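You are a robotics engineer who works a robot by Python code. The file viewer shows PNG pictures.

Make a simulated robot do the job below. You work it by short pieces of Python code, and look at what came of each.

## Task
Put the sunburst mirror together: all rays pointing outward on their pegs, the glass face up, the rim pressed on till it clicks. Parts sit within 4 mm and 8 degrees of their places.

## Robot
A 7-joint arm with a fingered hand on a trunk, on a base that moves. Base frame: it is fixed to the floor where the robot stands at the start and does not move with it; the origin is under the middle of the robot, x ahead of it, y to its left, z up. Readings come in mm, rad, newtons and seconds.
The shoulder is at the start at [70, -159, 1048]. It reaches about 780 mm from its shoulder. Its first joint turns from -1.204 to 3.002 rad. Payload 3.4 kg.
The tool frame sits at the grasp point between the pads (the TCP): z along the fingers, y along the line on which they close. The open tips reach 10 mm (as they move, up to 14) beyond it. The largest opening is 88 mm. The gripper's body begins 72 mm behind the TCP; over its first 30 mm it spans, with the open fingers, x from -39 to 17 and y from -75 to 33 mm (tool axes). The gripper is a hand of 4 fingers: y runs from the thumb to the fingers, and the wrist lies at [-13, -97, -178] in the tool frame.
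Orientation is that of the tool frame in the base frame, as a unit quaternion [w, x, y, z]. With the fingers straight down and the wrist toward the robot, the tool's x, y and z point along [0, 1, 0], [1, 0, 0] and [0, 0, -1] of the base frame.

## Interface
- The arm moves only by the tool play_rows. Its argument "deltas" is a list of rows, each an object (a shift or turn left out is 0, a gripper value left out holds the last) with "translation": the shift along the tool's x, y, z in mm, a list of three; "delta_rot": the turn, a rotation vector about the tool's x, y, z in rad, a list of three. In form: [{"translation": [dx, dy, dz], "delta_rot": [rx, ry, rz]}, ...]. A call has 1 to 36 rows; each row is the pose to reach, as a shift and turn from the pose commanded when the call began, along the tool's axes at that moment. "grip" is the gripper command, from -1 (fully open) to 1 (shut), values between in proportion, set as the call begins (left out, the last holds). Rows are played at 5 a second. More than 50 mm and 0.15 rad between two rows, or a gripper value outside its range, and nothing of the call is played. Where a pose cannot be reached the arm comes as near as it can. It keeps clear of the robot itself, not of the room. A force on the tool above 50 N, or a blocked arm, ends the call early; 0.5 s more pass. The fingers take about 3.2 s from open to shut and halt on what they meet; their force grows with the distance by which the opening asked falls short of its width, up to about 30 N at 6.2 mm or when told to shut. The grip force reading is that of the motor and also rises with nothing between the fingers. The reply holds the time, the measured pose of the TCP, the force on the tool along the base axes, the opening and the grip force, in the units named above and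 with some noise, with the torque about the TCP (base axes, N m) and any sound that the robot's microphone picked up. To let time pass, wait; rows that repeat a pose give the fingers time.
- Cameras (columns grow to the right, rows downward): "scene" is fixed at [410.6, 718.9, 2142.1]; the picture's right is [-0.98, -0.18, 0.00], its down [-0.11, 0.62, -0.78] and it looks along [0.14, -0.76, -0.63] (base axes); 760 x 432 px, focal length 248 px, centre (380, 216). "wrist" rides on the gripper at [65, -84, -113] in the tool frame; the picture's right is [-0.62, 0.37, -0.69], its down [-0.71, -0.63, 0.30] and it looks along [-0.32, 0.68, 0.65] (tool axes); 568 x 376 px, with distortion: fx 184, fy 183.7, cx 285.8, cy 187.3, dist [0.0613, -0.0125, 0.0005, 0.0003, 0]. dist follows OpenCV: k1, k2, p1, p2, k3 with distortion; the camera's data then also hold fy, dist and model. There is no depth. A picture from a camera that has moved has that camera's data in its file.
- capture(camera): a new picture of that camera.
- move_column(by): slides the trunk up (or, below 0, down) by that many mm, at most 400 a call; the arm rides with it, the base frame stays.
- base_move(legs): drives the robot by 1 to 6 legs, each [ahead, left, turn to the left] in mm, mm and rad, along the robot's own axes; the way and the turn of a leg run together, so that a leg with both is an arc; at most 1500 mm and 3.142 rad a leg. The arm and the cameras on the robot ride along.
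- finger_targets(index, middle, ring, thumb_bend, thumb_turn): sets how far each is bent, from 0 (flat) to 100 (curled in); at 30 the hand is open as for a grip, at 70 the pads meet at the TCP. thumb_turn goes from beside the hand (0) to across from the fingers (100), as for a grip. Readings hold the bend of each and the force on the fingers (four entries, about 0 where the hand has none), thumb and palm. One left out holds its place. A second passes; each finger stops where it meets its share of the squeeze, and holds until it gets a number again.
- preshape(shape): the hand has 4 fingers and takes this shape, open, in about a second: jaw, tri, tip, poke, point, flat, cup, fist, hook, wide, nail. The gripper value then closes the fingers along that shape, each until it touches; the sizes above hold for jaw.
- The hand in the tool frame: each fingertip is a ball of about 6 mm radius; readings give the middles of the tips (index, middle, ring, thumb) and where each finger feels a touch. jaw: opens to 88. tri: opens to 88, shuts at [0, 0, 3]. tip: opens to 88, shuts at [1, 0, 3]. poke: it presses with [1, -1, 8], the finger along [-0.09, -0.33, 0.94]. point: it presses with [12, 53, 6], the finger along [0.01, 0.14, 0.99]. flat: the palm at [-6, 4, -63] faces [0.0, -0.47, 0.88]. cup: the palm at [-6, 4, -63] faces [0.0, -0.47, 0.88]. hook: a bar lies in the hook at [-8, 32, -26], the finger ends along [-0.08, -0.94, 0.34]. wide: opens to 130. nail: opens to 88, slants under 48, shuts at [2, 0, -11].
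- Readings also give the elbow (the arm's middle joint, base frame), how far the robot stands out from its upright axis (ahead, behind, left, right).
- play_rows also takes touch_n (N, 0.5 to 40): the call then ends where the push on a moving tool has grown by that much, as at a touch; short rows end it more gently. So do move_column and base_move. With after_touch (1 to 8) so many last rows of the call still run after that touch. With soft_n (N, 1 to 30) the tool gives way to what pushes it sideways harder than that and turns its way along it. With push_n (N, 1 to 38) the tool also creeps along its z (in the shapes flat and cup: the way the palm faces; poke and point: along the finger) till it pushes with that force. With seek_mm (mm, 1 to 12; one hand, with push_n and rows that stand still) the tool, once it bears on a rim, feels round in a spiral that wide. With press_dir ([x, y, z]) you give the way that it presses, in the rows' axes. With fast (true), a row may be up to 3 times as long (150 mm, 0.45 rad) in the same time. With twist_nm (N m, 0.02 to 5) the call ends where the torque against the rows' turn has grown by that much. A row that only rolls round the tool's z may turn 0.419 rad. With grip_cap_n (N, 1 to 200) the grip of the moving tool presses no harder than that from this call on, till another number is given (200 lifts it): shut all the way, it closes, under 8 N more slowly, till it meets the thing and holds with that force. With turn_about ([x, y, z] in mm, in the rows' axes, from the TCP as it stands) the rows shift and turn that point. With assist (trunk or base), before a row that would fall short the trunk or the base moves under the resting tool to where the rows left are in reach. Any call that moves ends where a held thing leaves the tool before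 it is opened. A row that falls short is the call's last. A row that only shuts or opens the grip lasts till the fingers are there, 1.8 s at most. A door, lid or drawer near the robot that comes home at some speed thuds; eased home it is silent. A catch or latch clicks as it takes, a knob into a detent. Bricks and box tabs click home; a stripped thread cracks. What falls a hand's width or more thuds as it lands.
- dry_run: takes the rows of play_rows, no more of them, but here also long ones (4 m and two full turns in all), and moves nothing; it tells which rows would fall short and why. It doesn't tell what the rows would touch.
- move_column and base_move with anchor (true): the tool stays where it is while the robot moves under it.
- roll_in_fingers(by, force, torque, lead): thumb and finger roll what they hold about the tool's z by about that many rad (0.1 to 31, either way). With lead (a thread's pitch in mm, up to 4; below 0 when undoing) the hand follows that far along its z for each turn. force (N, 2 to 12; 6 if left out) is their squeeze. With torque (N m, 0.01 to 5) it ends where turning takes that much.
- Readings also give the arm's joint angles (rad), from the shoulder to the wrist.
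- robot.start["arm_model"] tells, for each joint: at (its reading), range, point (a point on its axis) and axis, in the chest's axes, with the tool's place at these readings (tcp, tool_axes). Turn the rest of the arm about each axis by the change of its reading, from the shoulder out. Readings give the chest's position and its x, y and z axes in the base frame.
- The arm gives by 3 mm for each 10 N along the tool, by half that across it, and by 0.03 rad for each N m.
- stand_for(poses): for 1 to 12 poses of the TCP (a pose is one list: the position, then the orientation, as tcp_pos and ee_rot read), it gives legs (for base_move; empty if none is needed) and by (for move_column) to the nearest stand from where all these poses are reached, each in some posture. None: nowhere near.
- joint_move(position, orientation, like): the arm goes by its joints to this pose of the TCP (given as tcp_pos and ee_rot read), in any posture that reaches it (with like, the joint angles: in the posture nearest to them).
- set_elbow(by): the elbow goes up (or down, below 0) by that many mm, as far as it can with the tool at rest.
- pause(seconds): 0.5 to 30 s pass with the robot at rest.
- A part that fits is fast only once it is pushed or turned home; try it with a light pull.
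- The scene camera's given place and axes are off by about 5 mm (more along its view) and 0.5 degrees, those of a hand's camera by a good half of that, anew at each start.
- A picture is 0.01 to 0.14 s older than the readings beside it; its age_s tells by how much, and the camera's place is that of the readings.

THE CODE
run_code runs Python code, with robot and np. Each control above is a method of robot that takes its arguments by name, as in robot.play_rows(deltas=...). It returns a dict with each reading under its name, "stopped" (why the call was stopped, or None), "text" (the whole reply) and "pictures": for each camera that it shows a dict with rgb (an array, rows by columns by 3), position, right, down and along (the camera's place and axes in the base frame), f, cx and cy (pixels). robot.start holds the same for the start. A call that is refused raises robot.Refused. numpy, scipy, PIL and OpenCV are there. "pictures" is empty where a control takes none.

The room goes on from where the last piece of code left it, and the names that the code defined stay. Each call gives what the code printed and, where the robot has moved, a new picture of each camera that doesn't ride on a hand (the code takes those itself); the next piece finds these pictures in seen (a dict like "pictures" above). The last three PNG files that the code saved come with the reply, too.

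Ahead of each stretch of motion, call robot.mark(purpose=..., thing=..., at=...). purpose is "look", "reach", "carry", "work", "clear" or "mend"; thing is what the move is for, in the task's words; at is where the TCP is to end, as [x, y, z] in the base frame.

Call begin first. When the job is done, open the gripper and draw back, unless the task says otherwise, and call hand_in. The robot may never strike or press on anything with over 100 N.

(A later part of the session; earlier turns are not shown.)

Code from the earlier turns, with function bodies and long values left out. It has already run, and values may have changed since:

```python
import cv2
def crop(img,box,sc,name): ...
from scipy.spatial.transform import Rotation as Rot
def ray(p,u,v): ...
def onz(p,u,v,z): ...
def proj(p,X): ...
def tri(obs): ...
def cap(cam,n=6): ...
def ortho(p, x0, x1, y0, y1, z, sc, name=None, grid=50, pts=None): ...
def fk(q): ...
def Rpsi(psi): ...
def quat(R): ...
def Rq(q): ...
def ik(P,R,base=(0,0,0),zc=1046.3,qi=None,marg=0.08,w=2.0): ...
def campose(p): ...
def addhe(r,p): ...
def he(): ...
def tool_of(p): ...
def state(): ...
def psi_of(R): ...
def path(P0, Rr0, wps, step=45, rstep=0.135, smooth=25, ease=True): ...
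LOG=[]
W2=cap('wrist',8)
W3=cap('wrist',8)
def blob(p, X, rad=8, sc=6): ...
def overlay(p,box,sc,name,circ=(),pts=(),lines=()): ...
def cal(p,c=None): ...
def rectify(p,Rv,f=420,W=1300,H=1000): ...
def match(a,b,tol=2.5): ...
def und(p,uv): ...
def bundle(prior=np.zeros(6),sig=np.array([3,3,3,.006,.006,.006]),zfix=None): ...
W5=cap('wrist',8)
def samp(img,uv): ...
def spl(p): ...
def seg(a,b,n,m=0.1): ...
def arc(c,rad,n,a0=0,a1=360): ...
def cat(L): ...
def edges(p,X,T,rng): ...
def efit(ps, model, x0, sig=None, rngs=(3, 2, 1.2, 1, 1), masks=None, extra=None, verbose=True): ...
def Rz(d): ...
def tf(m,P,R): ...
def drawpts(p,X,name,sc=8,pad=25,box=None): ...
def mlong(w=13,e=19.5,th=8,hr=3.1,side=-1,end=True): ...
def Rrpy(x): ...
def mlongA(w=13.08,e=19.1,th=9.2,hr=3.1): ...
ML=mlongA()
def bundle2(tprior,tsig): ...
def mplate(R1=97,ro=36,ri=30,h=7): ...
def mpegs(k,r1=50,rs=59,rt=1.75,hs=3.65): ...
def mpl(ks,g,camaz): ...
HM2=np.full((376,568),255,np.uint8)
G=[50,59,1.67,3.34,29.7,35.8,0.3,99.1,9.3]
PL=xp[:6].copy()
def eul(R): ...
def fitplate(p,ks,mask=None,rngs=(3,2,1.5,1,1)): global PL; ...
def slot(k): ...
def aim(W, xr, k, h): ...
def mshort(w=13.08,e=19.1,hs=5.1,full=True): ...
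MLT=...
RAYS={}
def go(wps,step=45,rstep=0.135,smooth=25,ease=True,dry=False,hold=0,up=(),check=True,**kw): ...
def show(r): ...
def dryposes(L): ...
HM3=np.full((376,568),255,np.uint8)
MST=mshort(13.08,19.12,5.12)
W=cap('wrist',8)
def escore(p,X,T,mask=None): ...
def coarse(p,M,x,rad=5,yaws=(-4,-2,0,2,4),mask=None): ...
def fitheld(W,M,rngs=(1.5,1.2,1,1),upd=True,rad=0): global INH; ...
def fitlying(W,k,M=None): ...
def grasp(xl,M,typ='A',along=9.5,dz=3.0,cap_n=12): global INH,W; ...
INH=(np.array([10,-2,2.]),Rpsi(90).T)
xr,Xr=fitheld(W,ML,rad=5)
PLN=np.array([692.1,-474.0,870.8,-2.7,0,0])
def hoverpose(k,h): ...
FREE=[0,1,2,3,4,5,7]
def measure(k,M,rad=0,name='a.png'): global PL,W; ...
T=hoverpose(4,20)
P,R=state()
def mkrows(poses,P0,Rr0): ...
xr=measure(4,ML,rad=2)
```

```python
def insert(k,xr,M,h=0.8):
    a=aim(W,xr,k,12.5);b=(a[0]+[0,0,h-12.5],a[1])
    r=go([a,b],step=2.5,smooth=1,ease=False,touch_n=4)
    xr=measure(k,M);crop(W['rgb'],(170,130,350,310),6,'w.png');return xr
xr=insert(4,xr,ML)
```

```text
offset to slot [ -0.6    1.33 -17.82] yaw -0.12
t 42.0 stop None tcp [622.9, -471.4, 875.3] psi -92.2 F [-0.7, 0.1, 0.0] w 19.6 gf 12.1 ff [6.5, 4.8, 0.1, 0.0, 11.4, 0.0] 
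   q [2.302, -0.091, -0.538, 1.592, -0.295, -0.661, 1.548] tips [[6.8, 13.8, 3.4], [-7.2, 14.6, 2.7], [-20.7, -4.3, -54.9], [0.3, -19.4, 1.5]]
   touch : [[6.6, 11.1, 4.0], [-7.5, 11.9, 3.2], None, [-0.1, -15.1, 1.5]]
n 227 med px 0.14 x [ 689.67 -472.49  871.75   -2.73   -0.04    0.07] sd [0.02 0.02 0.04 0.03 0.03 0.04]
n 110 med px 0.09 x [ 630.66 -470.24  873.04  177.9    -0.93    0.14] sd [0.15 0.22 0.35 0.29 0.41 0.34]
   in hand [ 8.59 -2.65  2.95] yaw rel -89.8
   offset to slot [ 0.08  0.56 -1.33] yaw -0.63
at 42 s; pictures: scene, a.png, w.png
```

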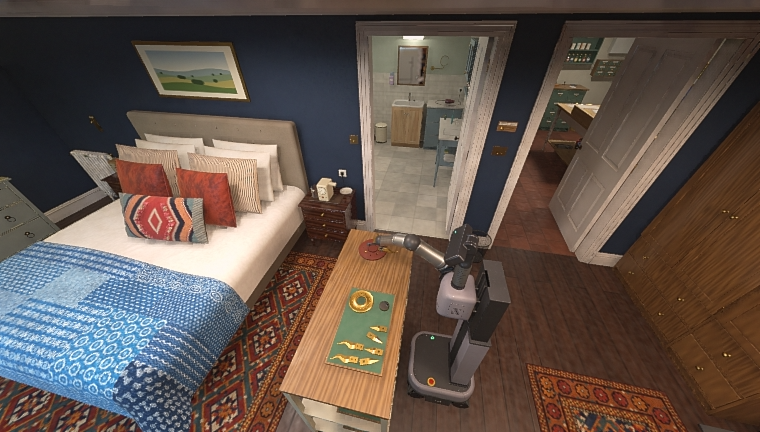

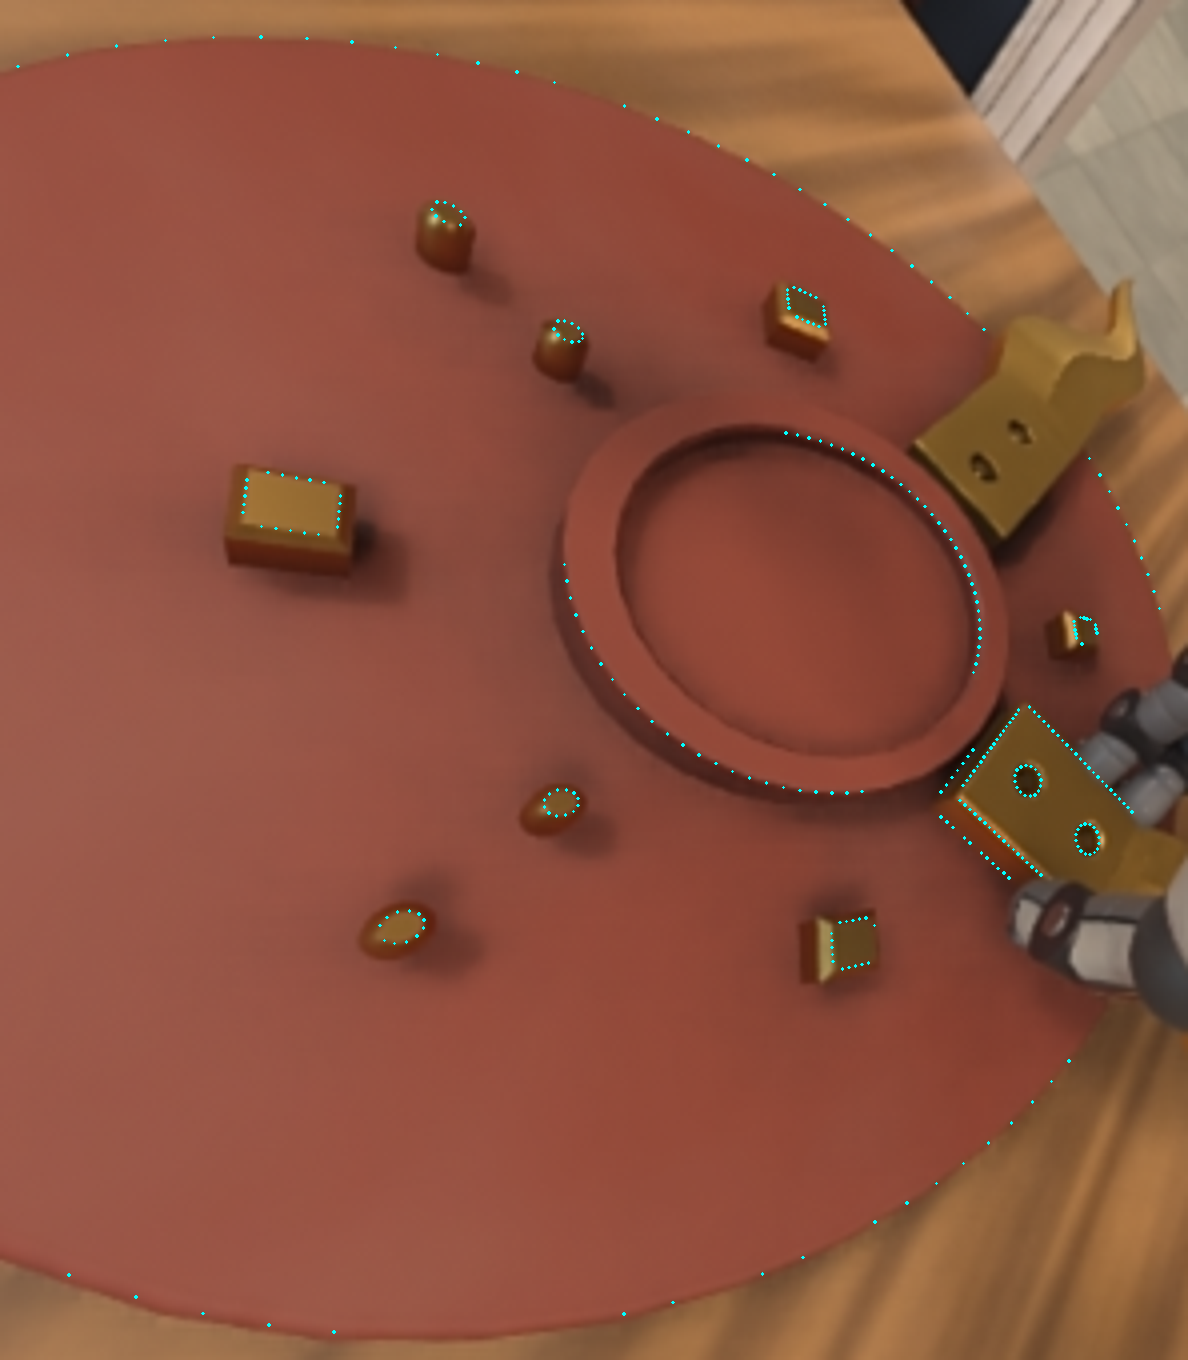

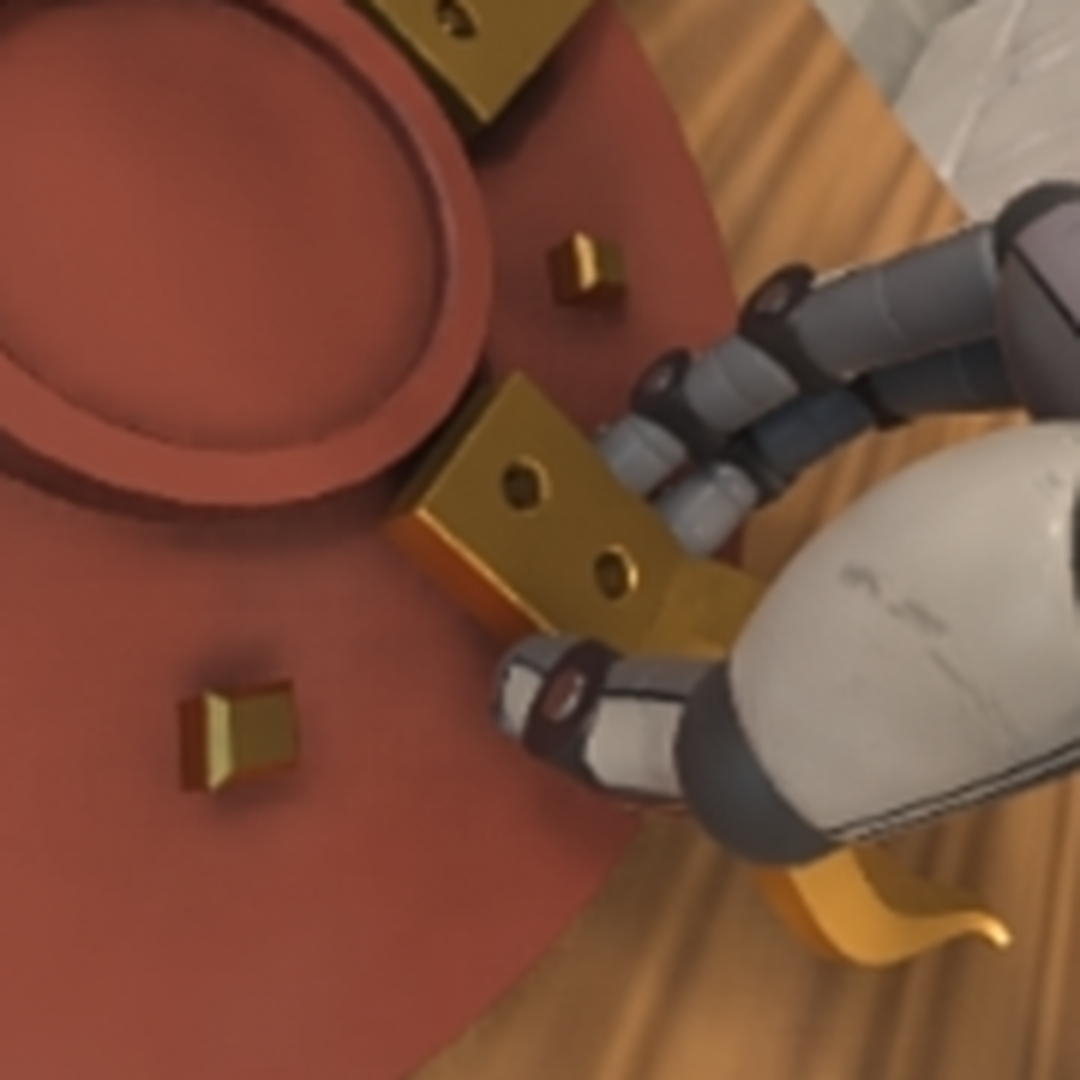

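```python
def release(thing,k,M,g=0.1):
    P,R=state();robot.mark(purpose='clear',thing=thing,at=[float(v) for v in P.round()])
    r=robot.play_rows(deltas=[{'translation':[0,0,0]}],grip=g);LOG.append(r);show(r)
    xr=measure(k,M,name='b.png');crop(W['rgb'],(170,130,350,310),5,'b.png');FREE.remove(k);return xr
xr=release('second long ray',4,ML)
dryposes([((624,-470,925),-90),((580,-150,930),0),((527,200,920),86),((527,202,872),86),((527,200,920),86),((590,-150,930),20),((642,-520,920),-48),((642,-520,872),-48)])
dryposes([((624,-470,925),-90),((580,-150,930),0),((570,255,920),107),((570,256,872),107),((570,255,920),107),((650,-150,930),20),((742,-428,920),-48),((742,-428,872),-48)])
dryposes([((624,-470,925),-90),((580,-150,930),0),((565,135,920),71),((565,135,872),71),((565,135,920),71),((646,-424,920),42),((646,-424,872),42)])
dryposes([((624,-470,925),-90),((580,-150,930),0),((526,87,920),91),((526,87,872),91),((526,87,920),91),((738,-524,920),42),((738,-524,872),42)])
```

```text
t 43.5 stop None tcp [622.9, -471.4, 875.3] psi -92.2 F [-1.0, -0.9, 0.3] w 39.3 gf 0.1 ff [0.0, 0.0, 0.1, 0.2, 0.0, 0.1] 
   q [2.302, -0.091, -0.538, 1.59, -0.295, -0.663, 1.548] tips [[6.8, 24.9, 4.0], [-7.0, 24.4, 3.1], [-20.7, -6.2, -47.3], [-0.6, -27.7, 2.7]]
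   mean force : [0.12, -0.28, 0.01]
n 231 med px 0.14 x [ 689.67 -472.53  871.8    -2.7    -0.      0.08] sd [0.02 0.02 0.04 0.03 0.03 0.03]
n 100 med px 0.05 x [ 630.83 -469.95  872.24  178.08    0.03    0.28] sd [0.16 0.24 0.38 0.29 0.46 0.35]
   in hand [ 8.71 -2.81  3.81] yaw rel -89.7
   offset to slot [-0.1   0.2  -0.45] yaw -0.78
every row is in reach

would fall short: row 3, 4, 5 (row 3: joint 2 at its end (1 is at the shoulder); short by 21.0 mm and 0.105 rad; another posture of the arm reaches the last pose; with assist the robot looks for a place from which the rows are in reach)

every row is in reach

would fall short: row 6, 7 (row 6: the arm is stretched; short by 37.0 mm and 0.052 rad; no clear posture reaches the last pose from here; it does with the base 100.0 mm ahead and 0.0 to the left; it does with the tool turned by [-0.384, -0.349, 0.0] rad about the base axes; with assist the robot looks for a place from which the rows are in reach)
at 44 s; pictures: scene, b.png
```

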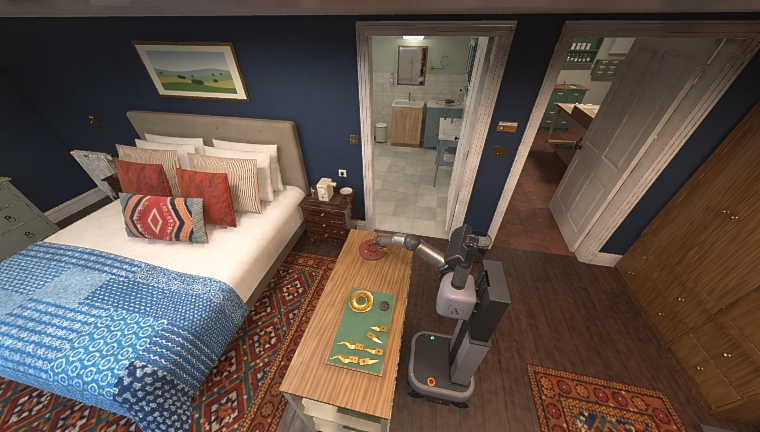

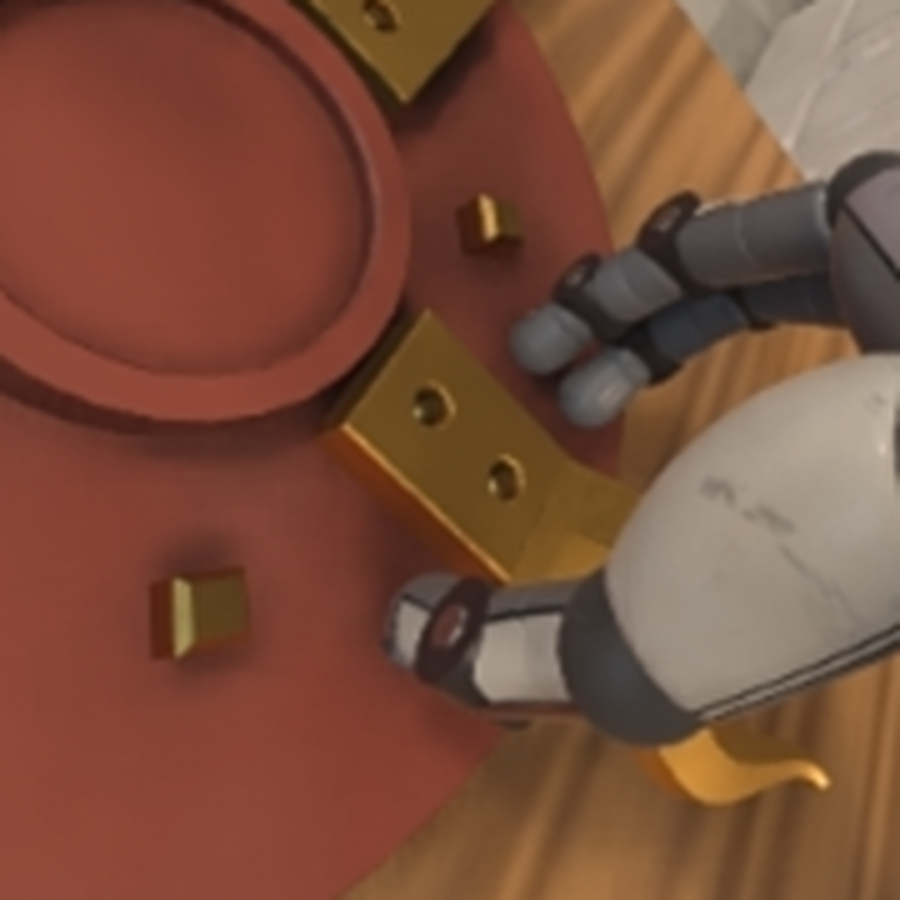

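```python
def grasppose(xl,typ,along=9.5,dz=3.0,dy=2.2):
    Rg=Rpsi(xl[3]+(90.3 if typ=='A' else -89.7));return xl[:3]+Rz(xl[3])@[along,0,dz]+Rg@[0,dy,0],Rg
g=RAYS['S2'];Pg,Rg=grasppose(np.array([g[0],g[1],870,g[2]]),'B')
robot.mark(purpose='reach',thing='first short ray',at=[float(v) for v in Pg.round()])
P,R=state()
r=go([(P+[0,0,48],R),((600,-180,935),Rpsi(-10)),(Pg+[0,-25,50],Rg@Rz(6)),(Pg+[0,0,22],Rg)],up=(4,))
W=cap('wrist',8);addhe(r,W);WS2=W
xl,X=fitlying(W,'S2');drawpts(cal(W),X,'a.png',5,75);print(tool_of(W)[0])
```

```text
t 49.8 stop None tcp [568.2, 135.1, 893.3] psi 70.7 F [0.5, 1.6, -0.9] w 38.8 gf 0.2 ff [0.1, 0.0, 0.0, 0.0, 0.0, 0.0] 
   q [2.149, -0.024, 1.002, 1.548, -0.901, -0.461, 0.002] tips [[6.9, 24.8, 4.4], [-7.0, 24.4, 3.1], [-20.7, -6.2, -47.3], [-0.6, -27.7, 2.7]]
n 58 med px 0.10 x [575.05 131.6  869.87 160.47] sd [0.34 0.17 0.45 0.3 ]
[568.69 136.46 893.66]
at 50 s; pictures: scene, a.png
```

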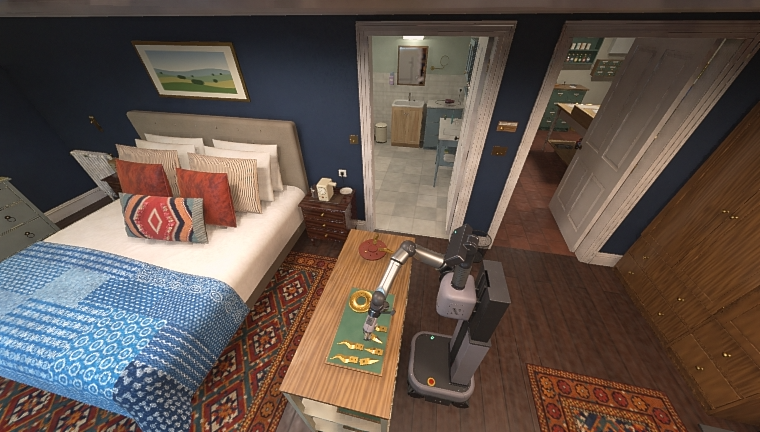

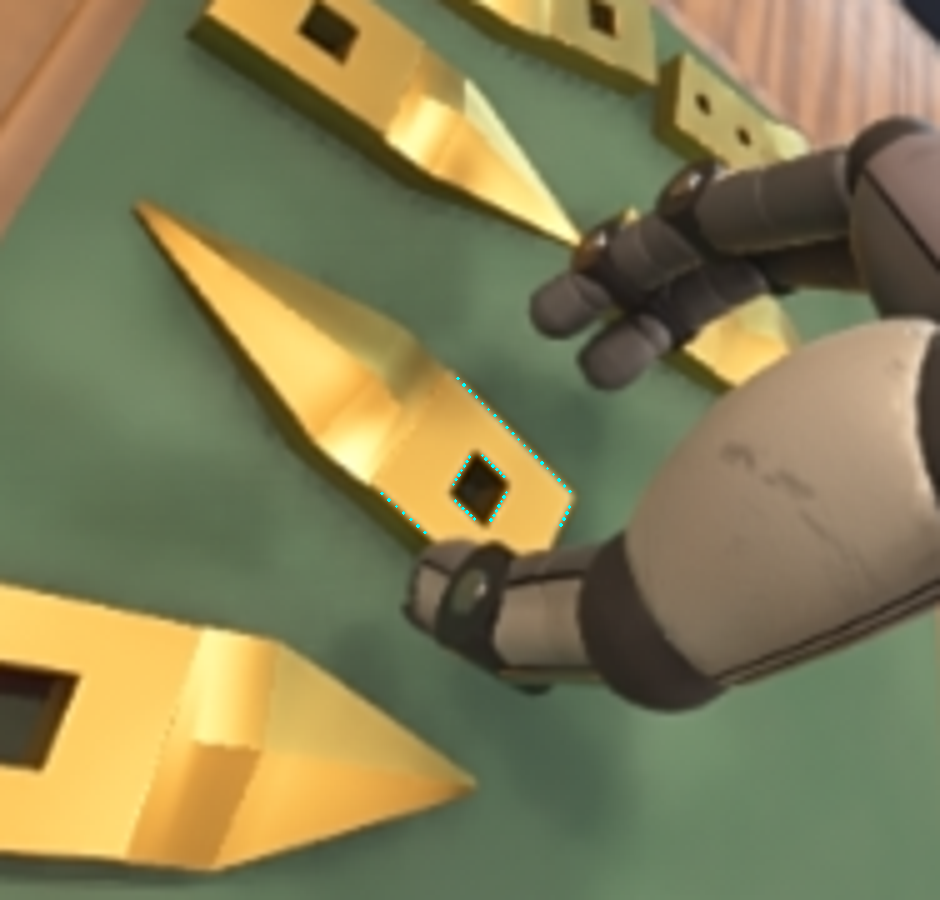

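```python
def mblade(b,bottom=0):
    x1,z1,xt,wt,zt=b
    L=[seg((x1,sg*13.08,z1),(xt,sg*wt,zt),24,.08) for sg in (1,-1)]
    if bottom: L.append(seg((x1,bottom*13.08,-9.1),(xt,bottom*wt,-9.1),16,.1))
    return cat(L)
views=[(WS2,'S2'),(W3,'S1'),(W5,'S1'),(W3,'S2'),(W5,'S2'),(WS2,'S3'),(W2,'S1')]
pz=[fitlying(w,k)[0] for w,k in views]
ps=[cal(w) for w,k in views]
# tip position from several views
tips=[(WS2,'S2'),(W3,'S1')]
def mod(x,i):
    q=x[3+4*i:7+4*i];return tf(cat([MST,mblade([29,x[0],x[1],0.6,x[2]])]),q[:3],Rz(q[3]))
x,E=efit(ps,mod,np.r_[0,76,-5,np.ravel(pz)],masks=[HM3]*len(ps),rngs=(3,2.5,2,1.5,1,1))
BL=[29,x[0],x[1],0.6,x[2]]
drawpts(ps[0],mod(x,0)[0],'a.png',7,20);drawpts(ps[2],mod(x,2)[0],'b.png',6,10)
xl=x[3:7]
```

```text
n 58 med px 0.10 x [575.05 131.6  869.87 160.47] sd [0.34 0.17 0.45 0.3 ]
n 84 med px 0.05 x [516.28  85.4  868.01   1.13] sd [0.12 0.14 0.25 0.15]
n 84 med px 0.05 x [516.65  85.72 869.23   1.14] sd [0.12 0.13 0.19 0.14]
n 84 med px 0.05 x [573.86 130.57 869.12 160.43] sd [0.06 0.33 0.4  0.26]
n 84 med px 0.10 x [574.41 130.95 870.01 160.28] sd [0.05 0.36 0.34 0.27]
n 84 med px 0.05 x [519.46 202.58 869.43  -2.78] sd [0.08 0.34 0.39 0.25]
n 84 med px 0.09 x [516.24  84.4  870.12   1.04] sd [0.06 0.67 0.63 0.37]
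n 870 med px 0.10 x [ -0.39  77.85  -8.42 574.56 131.4  870.44 160.47 516.46  85.21 868.37   1.1  516.9   85.46 869.62   1.09 573.84 130.51 869.18 160.45 574.37 130.62
 870.32 160.42 519.34 201.77 870.35  -2.95 516.3   82.98 871.46   1.02] sd [0.1  0.23 0.17 0.23 0.14 0.32 0.1  0.11 0.12 0.23 0.08 0.11 0.12 0.18 0.08 0.05 0.28 0.33 0.12 0.05 0.29 0.27 0.13 0.08 0.3  0.34 0.13 0.06 0.7
 0.65 0.16]
at 50 s; pictures: a.png, b.png
```

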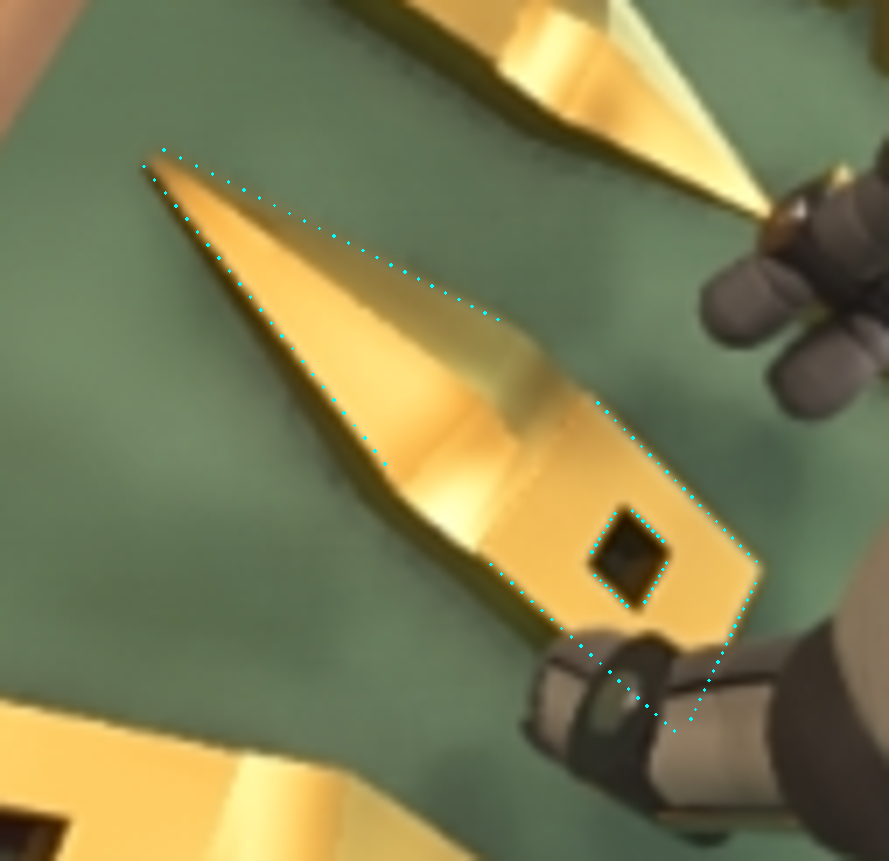

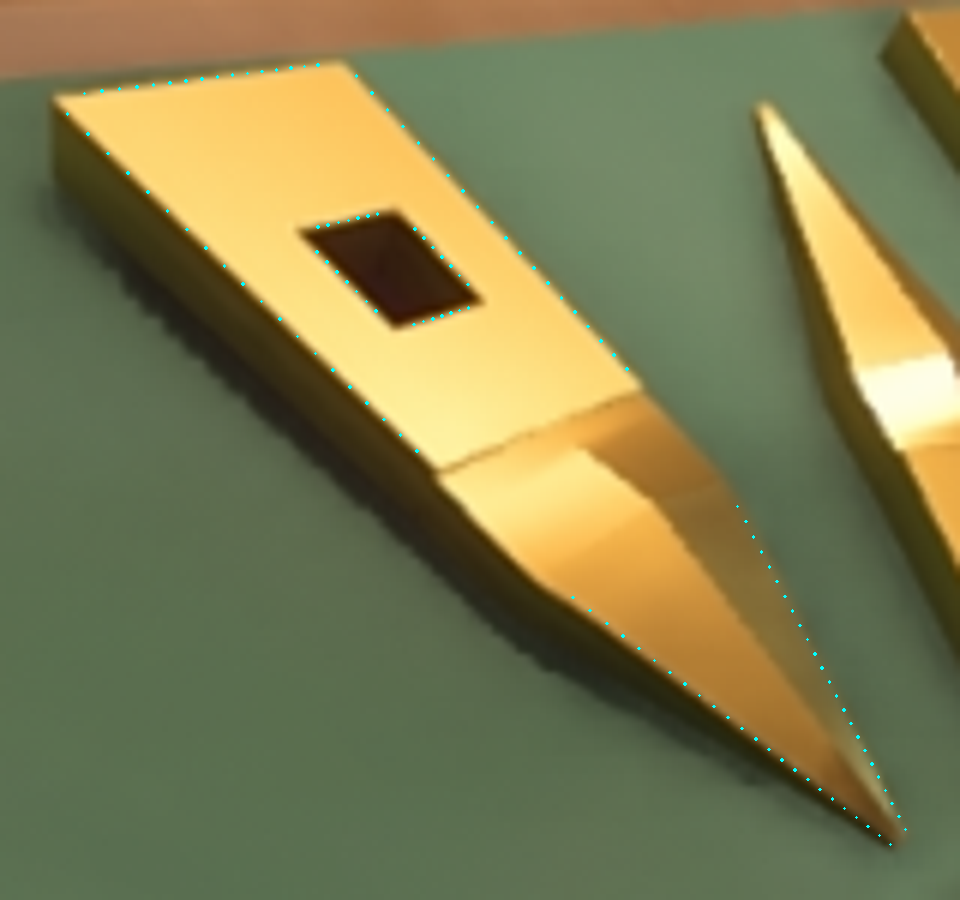

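```python
def blade_seg(sg,z1=None,zt=None,n=22):
    a=np.array([29,sg*13.08,BL[1] if z1 is None else z1]);b=np.array([BL[2],sg*.6,BL[4] if zt is None else zt]);return seg(a+(b-a)*.08,a+(b-a)*.82,n,0)
hs=5.12;c=[(-hs,-hs,0),(hs,-hs,0),(hs,hs,0),(-hs,hs,0)];SQ=[seg(c[i],c[(i+1)%4],8,.2) for i in range(4)]
MSB=cat(SQ+[seg((-13,-13.08,0),(17,-13.08,0),22,0),seg((15,13.08,0),(19,13.08,0),4,0),blade_seg(1),blade_seg(-1),seg((14,13.08,-9.1),(27,13.08,-9.1),6,0)])
w_,e_,th=13.08,19.12,9.2
MSA=cat(SQ+[seg((-e_,-w_,0),(3,-w_,0),18,.05),seg((-e_,w_,0),(17,w_,0),24,.04),seg((-e_,-w_,0),(-e_,w_,0),18),seg((-e_,-w_,-th),(2,-w_,-th),14,.06),seg((-e_,-w_,-th),(-e_,4,-th),8)])
def grasp(xl,M,typ='A',along=9.5,dz=3.0,cap_n=12):
    global INH,W
    Pg,Rg=grasppose(xl,typ,along,dz)
    r=go([(Pg+[0,0,12],Rg),(Pg,Rg)],step=5,smooth=4,touch_n=3)
    if r['stopped'] and state()[0][2]>Pg[2]+3: raise RuntimeError('early touch')
    r=robot.play_rows(deltas=[{'translation':[0,0,0]}],grip=1,grip_cap_n=cap_n);LOG.append(r);show(r)
    INH=(Rg.T@(xl[:3]-Pg),Rg.T@Rz(xl[3]))
    W=cap('wrist',8);addhe(r,W)
    xr,Xr=fitheld(W,M,rad=5);drawpts(cal(W),Xr,'a.png',6,40)
    return xr
xr=grasp(xl,MSB,'B')
```

```text
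t 51.5 stop None tcp [565.7, 135.1, 874.6] psi 71.1 F [-0.2, -0.4, -1.0] w 38.8 gf 0.1 ff [0.0, 0.0, 0.1, 0.1, 0.0, 0.0] 
   q [2.126, -0.035, 0.969, 1.566, -0.916, -0.403, 0.005] tips [[6.9, 24.8, 4.4], [-7.0, 24.4, 3.1], [-20.7, -6.2, -47.3], [-0.6, -27.7, 2.7]]
t 53.3 stop None tcp [566.0, 135.5, 874.7] psi 71.1 F [-0.5, -0.2, 0.5] w 18.1 gf 12.8 ff [7.3, 4.7, 0.0, 0.0, 12.4, 0.1] 
   q [2.124, -0.037, 0.97, 1.562, -0.916, -0.407, 0.003] tips [[7.3, 13.8, 3.8], [-7.1, 14.5, 3.6], [-21.4, -6.5, -51.4], [-0.8, -19.0, 2.2]]
   mean force : [0.16, 0.09, 0.5]
   touch : [[6.8, 10.0, 3.9], [-6.8, 11.7, 2.9], None, [-1.1, -14.9, 3.7]]
n 96 med px 0.10 x [574.52 130.32 869.61 165.64  -2.28  -1.7 ] sd [0.32 0.18 0.42 0.57 0.89 0.65]
   in hand [-10.65  -2.05   4.39] yaw rel 94.5
at 53 s; pictures: scene, a.png
```

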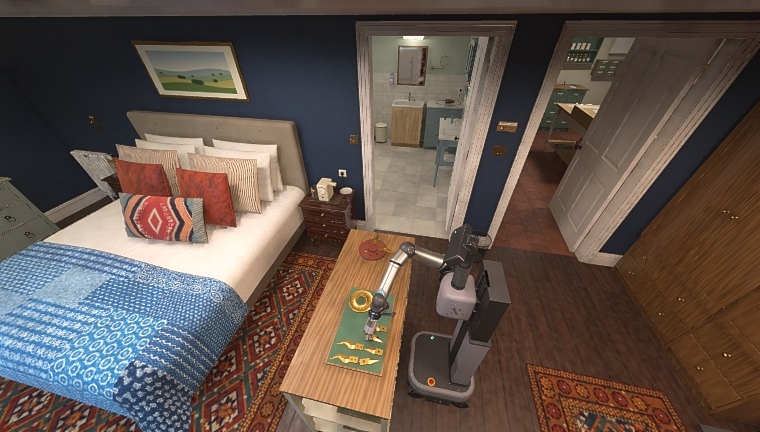

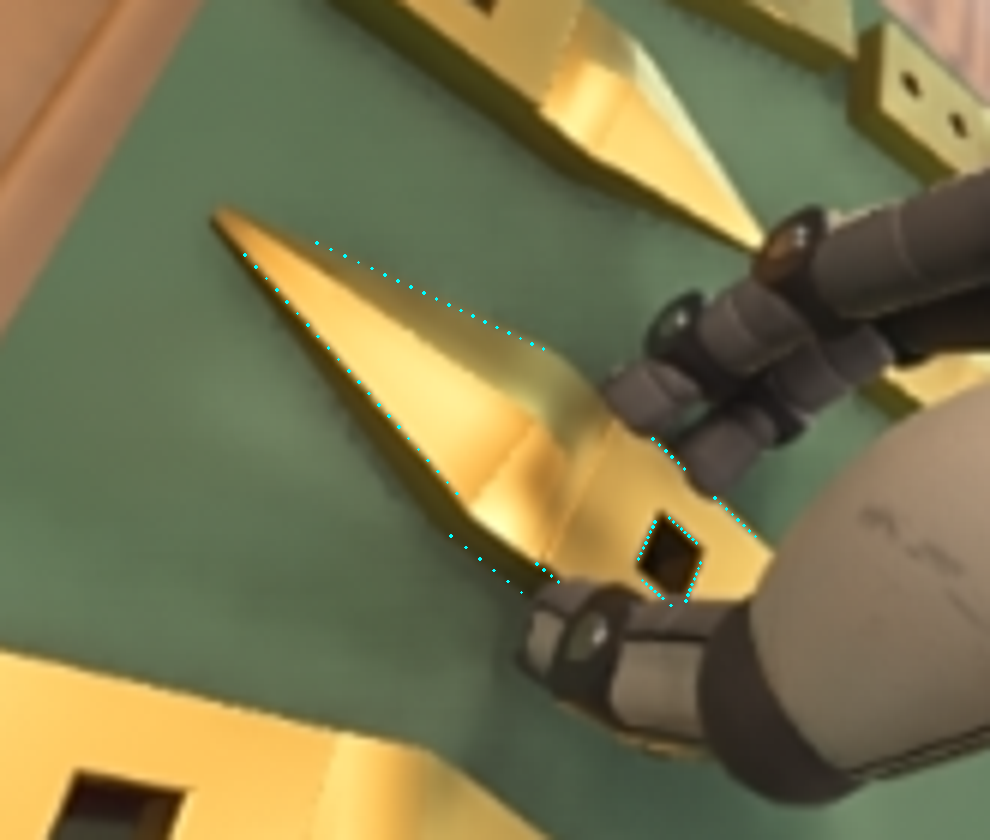

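```python
T=hoverpose(3,20);print(T[0],psi_of(T[1]))
robot.mark(purpose='carry',thing='first short ray',at=[round(T[0][0]),round(T[0][1]),875])
P,R=state()
r=go([(P+[0,0,48],R),(T[0]+[-5,25,30],T[1]@Rz(-2)),T],up=(3,8))
xr=measure(3,MSB,rad=2)
```

```text
[ 647.5  -420.69  895.19] 37.77092995840654
t 58.3 stop None tcp [647.4, -421.3, 897.4] psi 37.5 F [0.7, 0.0, -0.4] w 18.5 gf 11.5 ff [7.5, 4.7, 0.0, 0.0, 12.2, 0.1] 
   q [2.393, 1.239, 0.607, 1.501, -0.909, -0.885, -0.709] tips [[7.3, 13.8, 3.8], [-8.3, 14.4, 3.3], [-20.5, -4.2, -54.9], [-0.8, -19.0, 2.2]]
   touch : [[6.4, 9.0, 3.5], [-7.2, 11.1, 2.6], None, [-1.6, -14.6, 3.8]]
n 55 med px 0.15 x [ 691.29 -472.14  871.56   -2.29    0.14    0.25] sd [0.14 0.11 0.29 0.22 0.19 0.19]
n 98 med px 0.13 x [ 650.69 -429.49  892.39  130.34    3.86   -0.69] sd [0.44 0.08 0.5  0.62 0.98 0.7 ]
   in hand [-10.39  -2.16   3.74] yaw rel 92.7
   offset to slot [  0.58   0.69 -20.55] yaw 2.37
at 58 s; pictures: scene, a.png
```

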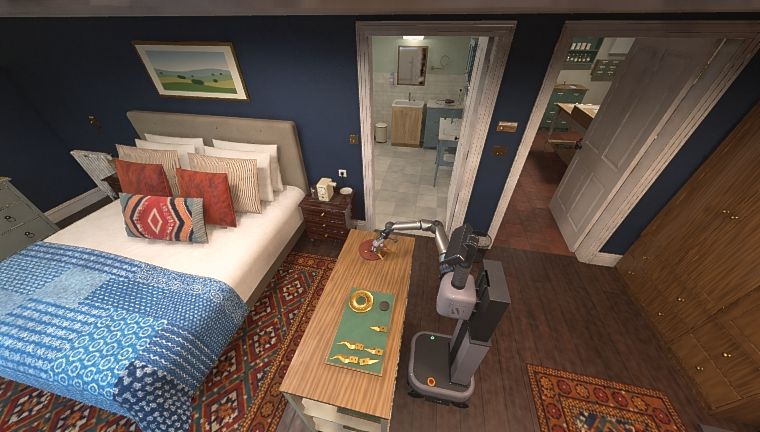

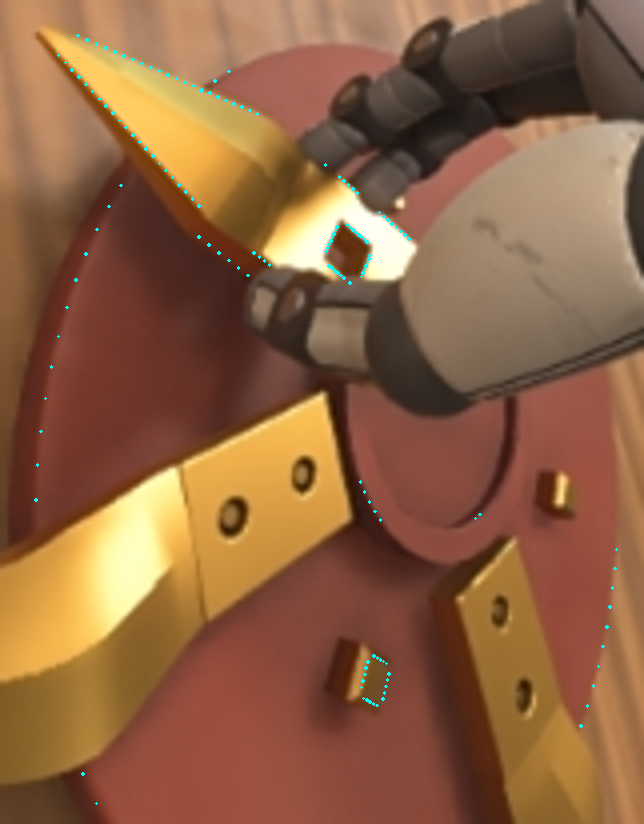

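```python
HMC=np.full((376,568),255,np.uint8)
cv2.fillPoly(HMC,[np.array([[250,240],[258,232],[288,235],[297,221],[282,224],[266,205],[278,184],[298,170],[350,156],[470,205],[568,205],[568,376],[408,376],[405,310],[360,256],[320,272],[300,277],[283,268],[262,262],[250,252]])],0)
def heldmask(p,xr,long=False):
    m=HMC.copy();Lx=115 if long else 78
    pts=np.array([[x,y,z] for x,ys in [(-20,(-14,14)),(35,(-14,22 if long else 14)),(Lx*.7,(-20,10) if long else (-8,8)),(Lx,(-4,8) if long else (-2,2))] for y in ys for z in (2,-10)],float)
    uv=proj(p,pts@Rrpy(xr[3:6]).T+xr[:3]);h=cv2.convexHull(uv.round().astype(np.int32));cv2.fillPoly(m,[h],0);cv2.polylines(m,[h],True,0,3);return m
def visible(p,X):
    # not hidden by a seated ray
    m=np.full((376,568),255,np.uint8)
    for j in range(8):
        if j in FREE: continue
        pts=np.array([[x,y,z] for x,ys in [(40,(-14,14)),(78,(-14,14)),(100,(-14,22 if j%2==0 else 14)),(112,(-14,18 if j%2==0 else 10))] for y in ys for z in (1,-10)],float)
        uv=proj(p,pts@(Rrpy(PL[3:6])@Rz(45*j)).T+PL[:3]);h=cv2.convexHull(uv.round().astype(np.int32));cv2.fillPoly(m,[h],0)
    uv=proj(p,X);return m[np.clip(uv[:,1].round().astype(int),0,375),np.clip(uv[:,0].round().astype(int),0,567)]>0
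def fitplate2(p,k,mask,rad=0):
    global PL
    if rad: PL=PLN.copy()
    ks=[j for j in FREE if j!=k];done=[j for j in range(8) if j not in FREE and j!=k]
    d=p['position']-PL[:3];az=np.degrees(np.arctan2(d[1],d[0]))-PL[3];m=cat([mpl(ks,G,az),arc((0,0,-G[8]),G[7],120,1.5,361.5)])
    v=visible(p,tf(m,PL[:3],Rrpy(PL[3:6]))[0]);m=(m[0][v],m[1][v])
    def full(n): return cat([m]+[tf(tf(MST if j%2 else MLT,np.array([59+n[3*i],n[3*i+1],0.2]),Rz(n[3*i+2])),np.zeros(3),Rz(45*j)) for i,j in enumerate(done)])
    n0=np.zeros(3*len(done))
    if rad: PL=coarse(p,full(n0),PL,4,(0,),mask)
    x,E=efit([p],lambda x,i:tf(full(x[6:]),x[:3],Rrpy(x[3:6])),np.r_[PL[:4],0,0,n0],sig=np.r_[5,5,3,2,.2,.2,np.tile([.35,.35,1.5],len(done))],masks=[mask],rngs=(2,1.5,1.2,1,1),verbose=False)
    PL=x[:6];print('plate',PL,'n',E[0][2].sum(),{j:x[6+3*i:9+3*i].round(1).tolist() for i,j in enumerate(done)})
    return x,tf(full(x[6:]),x[:3],Rrpy(x[3:6]))[0][E[0][2]]
def measure(k,M,rad=0,name='a.png',new=True):
    global W
    if new: W=cap('wrist',8);addhe(LOG[-1],W)
    p=cal(W);xr,Xr=fitheld(W,M,rad=rad)
    x,Xp=fitplate2(p,k,heldmask(p,xr,k%2==0),4);aim(W,xr,k,0)
    drawpts(p,np.vstack([Xp,Xr]),name,4,8)
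    return xr
xr=measure(3,MSB,new=False)
drawpts(cal(W),tf(MSB,xr[:3],Rrpy(xr[3:6]))[0],'b.png',9,18)
```

```text
n 98 med px 0.12 x [ 650.7  -429.49  892.39  130.32    3.89   -0.72] sd [0.45 0.08 0.5  0.62 0.98 0.7 ]
   in hand [-10.4   -2.16   3.74] yaw rel 92.7
plate [ 691.6  -472.56  870.83   -2.44    0.2    -0.12] n 322 {4: [-0.7, 0.2, 0.6], 6: [0.3, 0.5, 3.0]}
   offset to slot [  1.     0.39 -21.5 ] yaw 2.24
at 58 s; pictures: a.png, b.png
```

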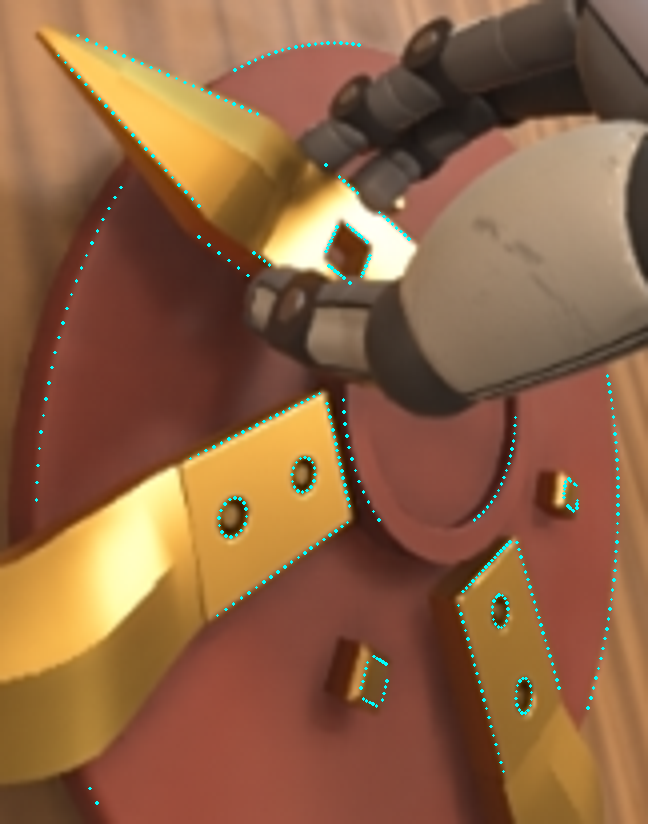

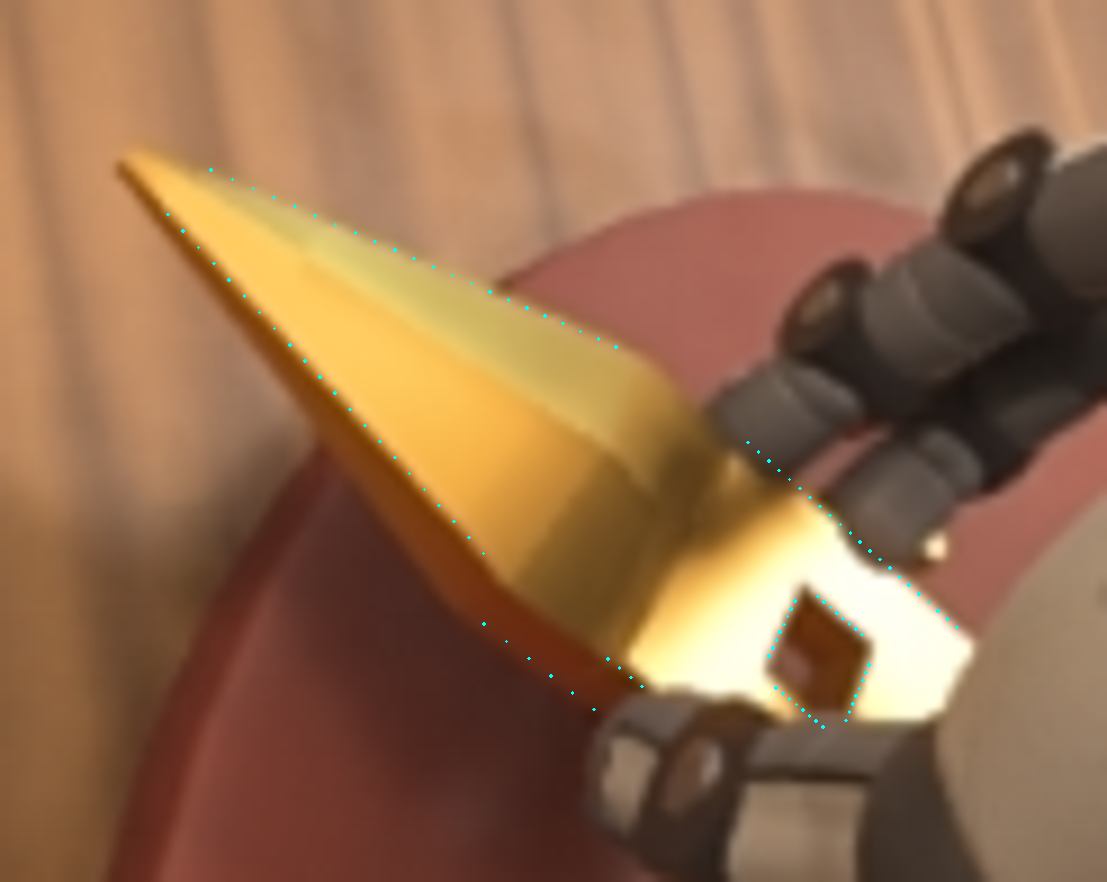

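```python
def aim(W,xr,k,h):
    P,R=tool_of(W);S,a=slot(k);dy=(a-xr[3]+180)%360-180
    print('   offset to slot',S-xr[:3],'yaw %.2f'%dy)
    Q=Rrpy([a,xr[4] if abs(xr[4])<2 else 0,xr[5]])@Rrpy(xr[3:6]).T
    return S+[0,0,h]+Q@(P-xr[:3]),Q@R
xr[3]+=.6
xr=insert(3,xr,MSB)
```

```text
offset to slot [  1.     0.39 -21.5 ] yaw 1.64
t 60.5 stop None tcp [647.2, -419.5, 876.2] psi 39.2 F [2.2, 0.3, 1.1] w 18.5 gf 12.0 ff [8.1, 5.0, 0.0, 0.0, 11.5, 0.0] 
   q [2.281, 1.204, 0.641, 1.419, -0.782, -0.904, -0.817] tips [[7.3, 13.8, 3.8], [-8.3, 14.4, 3.3], [-21.1, -3.3, -55.0], [-0.8, -19.0, 2.2]]
   touch : [[6.7, 10.9, 4.2], [-7.9, 11.7, 3.1], None, [-0.4, -14.3, 3.1]]
n 97 med px 0.10 x [ 652.66 -430.15  874.11  131.21    4.21   -0.96] sd [0.49 0.06 0.59 0.64 1.02 0.63]
   in hand [-10.34  -2.28   2.86] yaw rel 92.0
plate [ 692.51 -473.52  872.43   -2.31    0.06   -0.07] n 316 {4: [-0.7, 0.2, 0.4], 6: [0.4, 0.4, 2.6]}
   offset to slot [-0.15 -0.01 -1.7 ] yaw 1.48
at 61 s; pictures: scene, a.png, w.png
```

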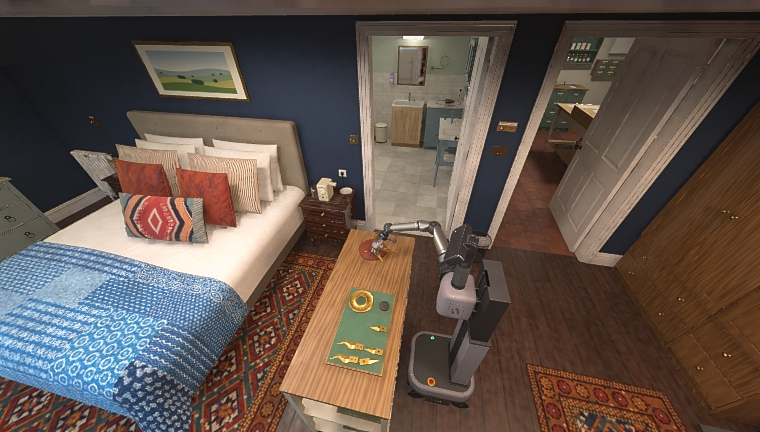

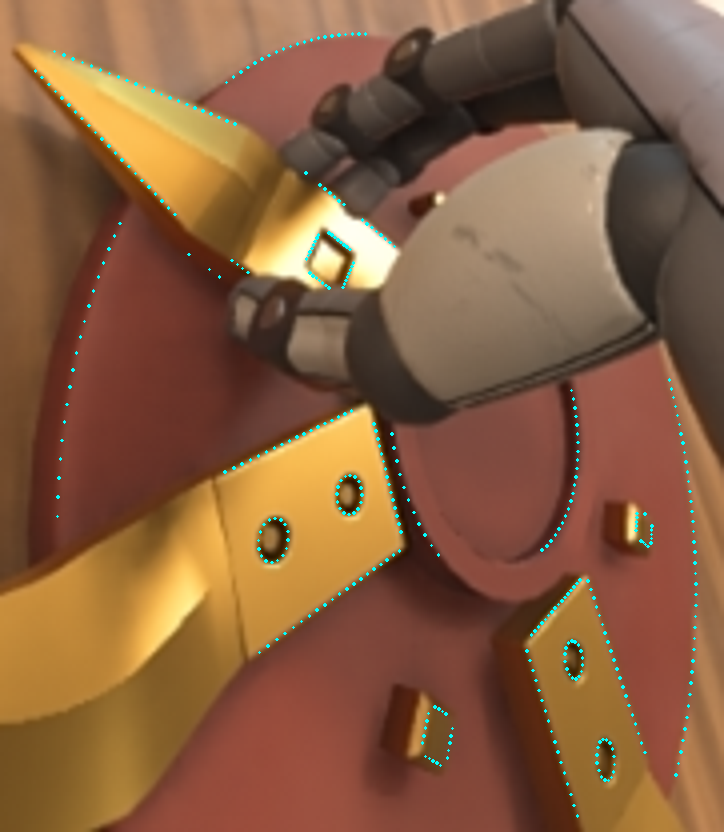

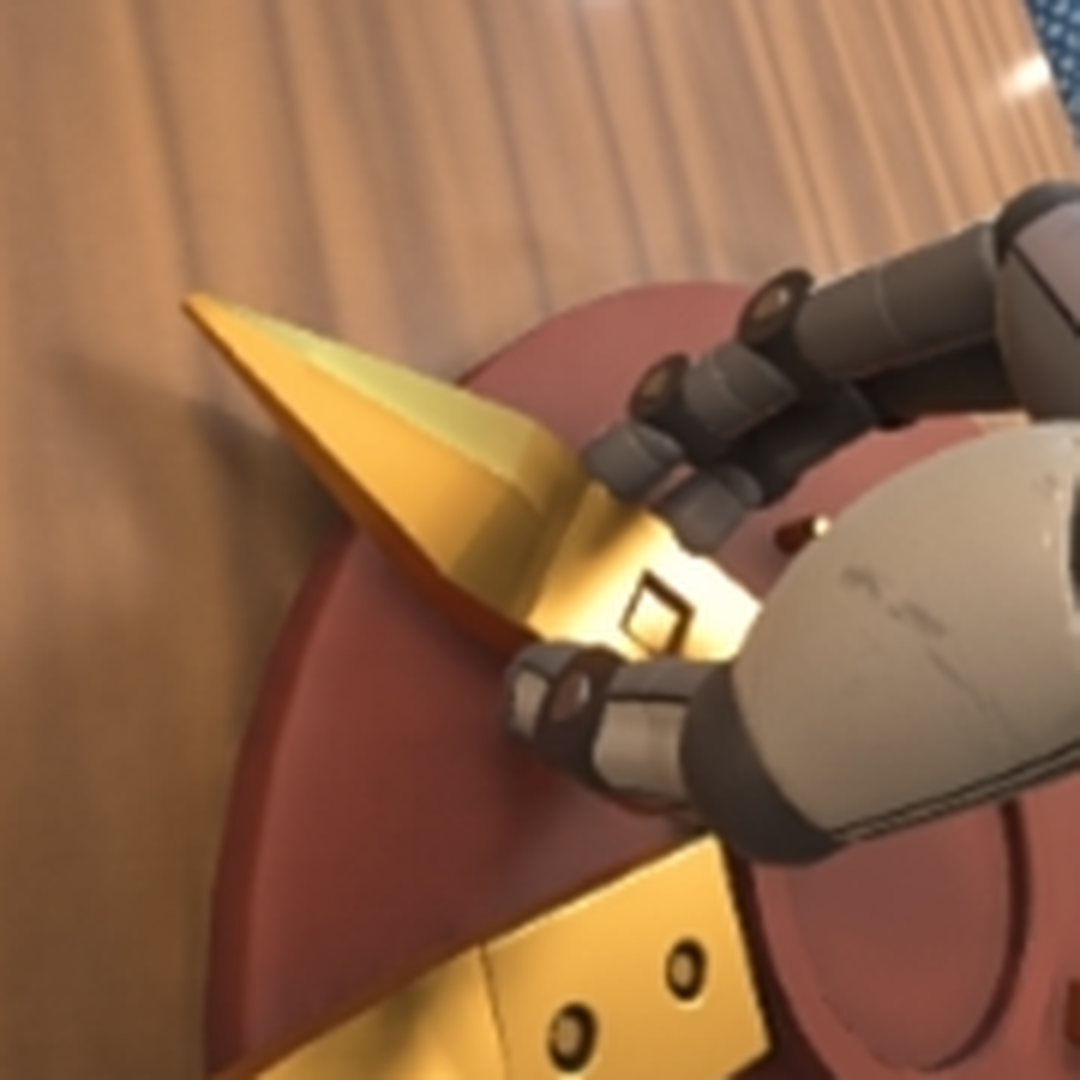

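```python
xr=release('first short ray',3,MSB,0.14)
print(LOG[-1]['ee_rot'],eul(state()[1]@Rpsi(0).T))
def drysh(L,sh): dryposes([((P[0]-sh[0],P[1]-sh[1],P[2]),a) for P,a in L])
for sy in (50,70,90):
    drysh([((647,-420+sy,925),40),((570,255,920),107),((570,256,872),107),((570,255,920),107),((650,-150,930),20),((742,-428,920),-50),((742,-428,872),-50),((742,-428,920),-50),((600,-150,930),20),((527,200,920),86),((527,202,872),86),((527,200,920),86),((590,-150,930),20),((642,-520,920),-48),((642,-520,872),-48)],(0,sy))
```

```text
t 61.8 stop None tcp [647.2, -420.5, 877.3] psi 39.0 F [-0.1, 0.1, 0.1] w 38.2 gf 0.0 ff [0.0, 0.0, 0.1, 0.0, 0.0, 0.0] 
   q [2.281, 1.206, 0.641, 1.419, -0.782, -0.904, -0.817] tips [[7.8, 25.1, 4.2], [-7.0, 24.9, 3.1], [-21.2, -5.3, -48.2], [-0.1, -26.0, 2.6]]
   mean force : [0.73, 0.06, 0.29]
n 102 med px 0.10 x [ 652.58 -430.16  871.12  134.04   -0.59   -1.85] sd [0.38 0.06 0.47 0.57 0.94 0.68]
   in hand [-11.61  -0.75   4.97] yaw rel 94.9
plate [ 691.2  -473.4   872.03   -2.39    0.06    0.03] n 302 {4: [-0.7, 0.2, 0.5], 6: [0.4, 0.5, 2.4]}
   offset to slot [-1.32  0.19  0.97] yaw -1.43
[-0.03, 0.43, 0.902, 0.013] [39.09  0.02  3.66]
every row is in reach

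every row is in reach

every row is in reach
at 62 s; pictures: scene, b.png
```

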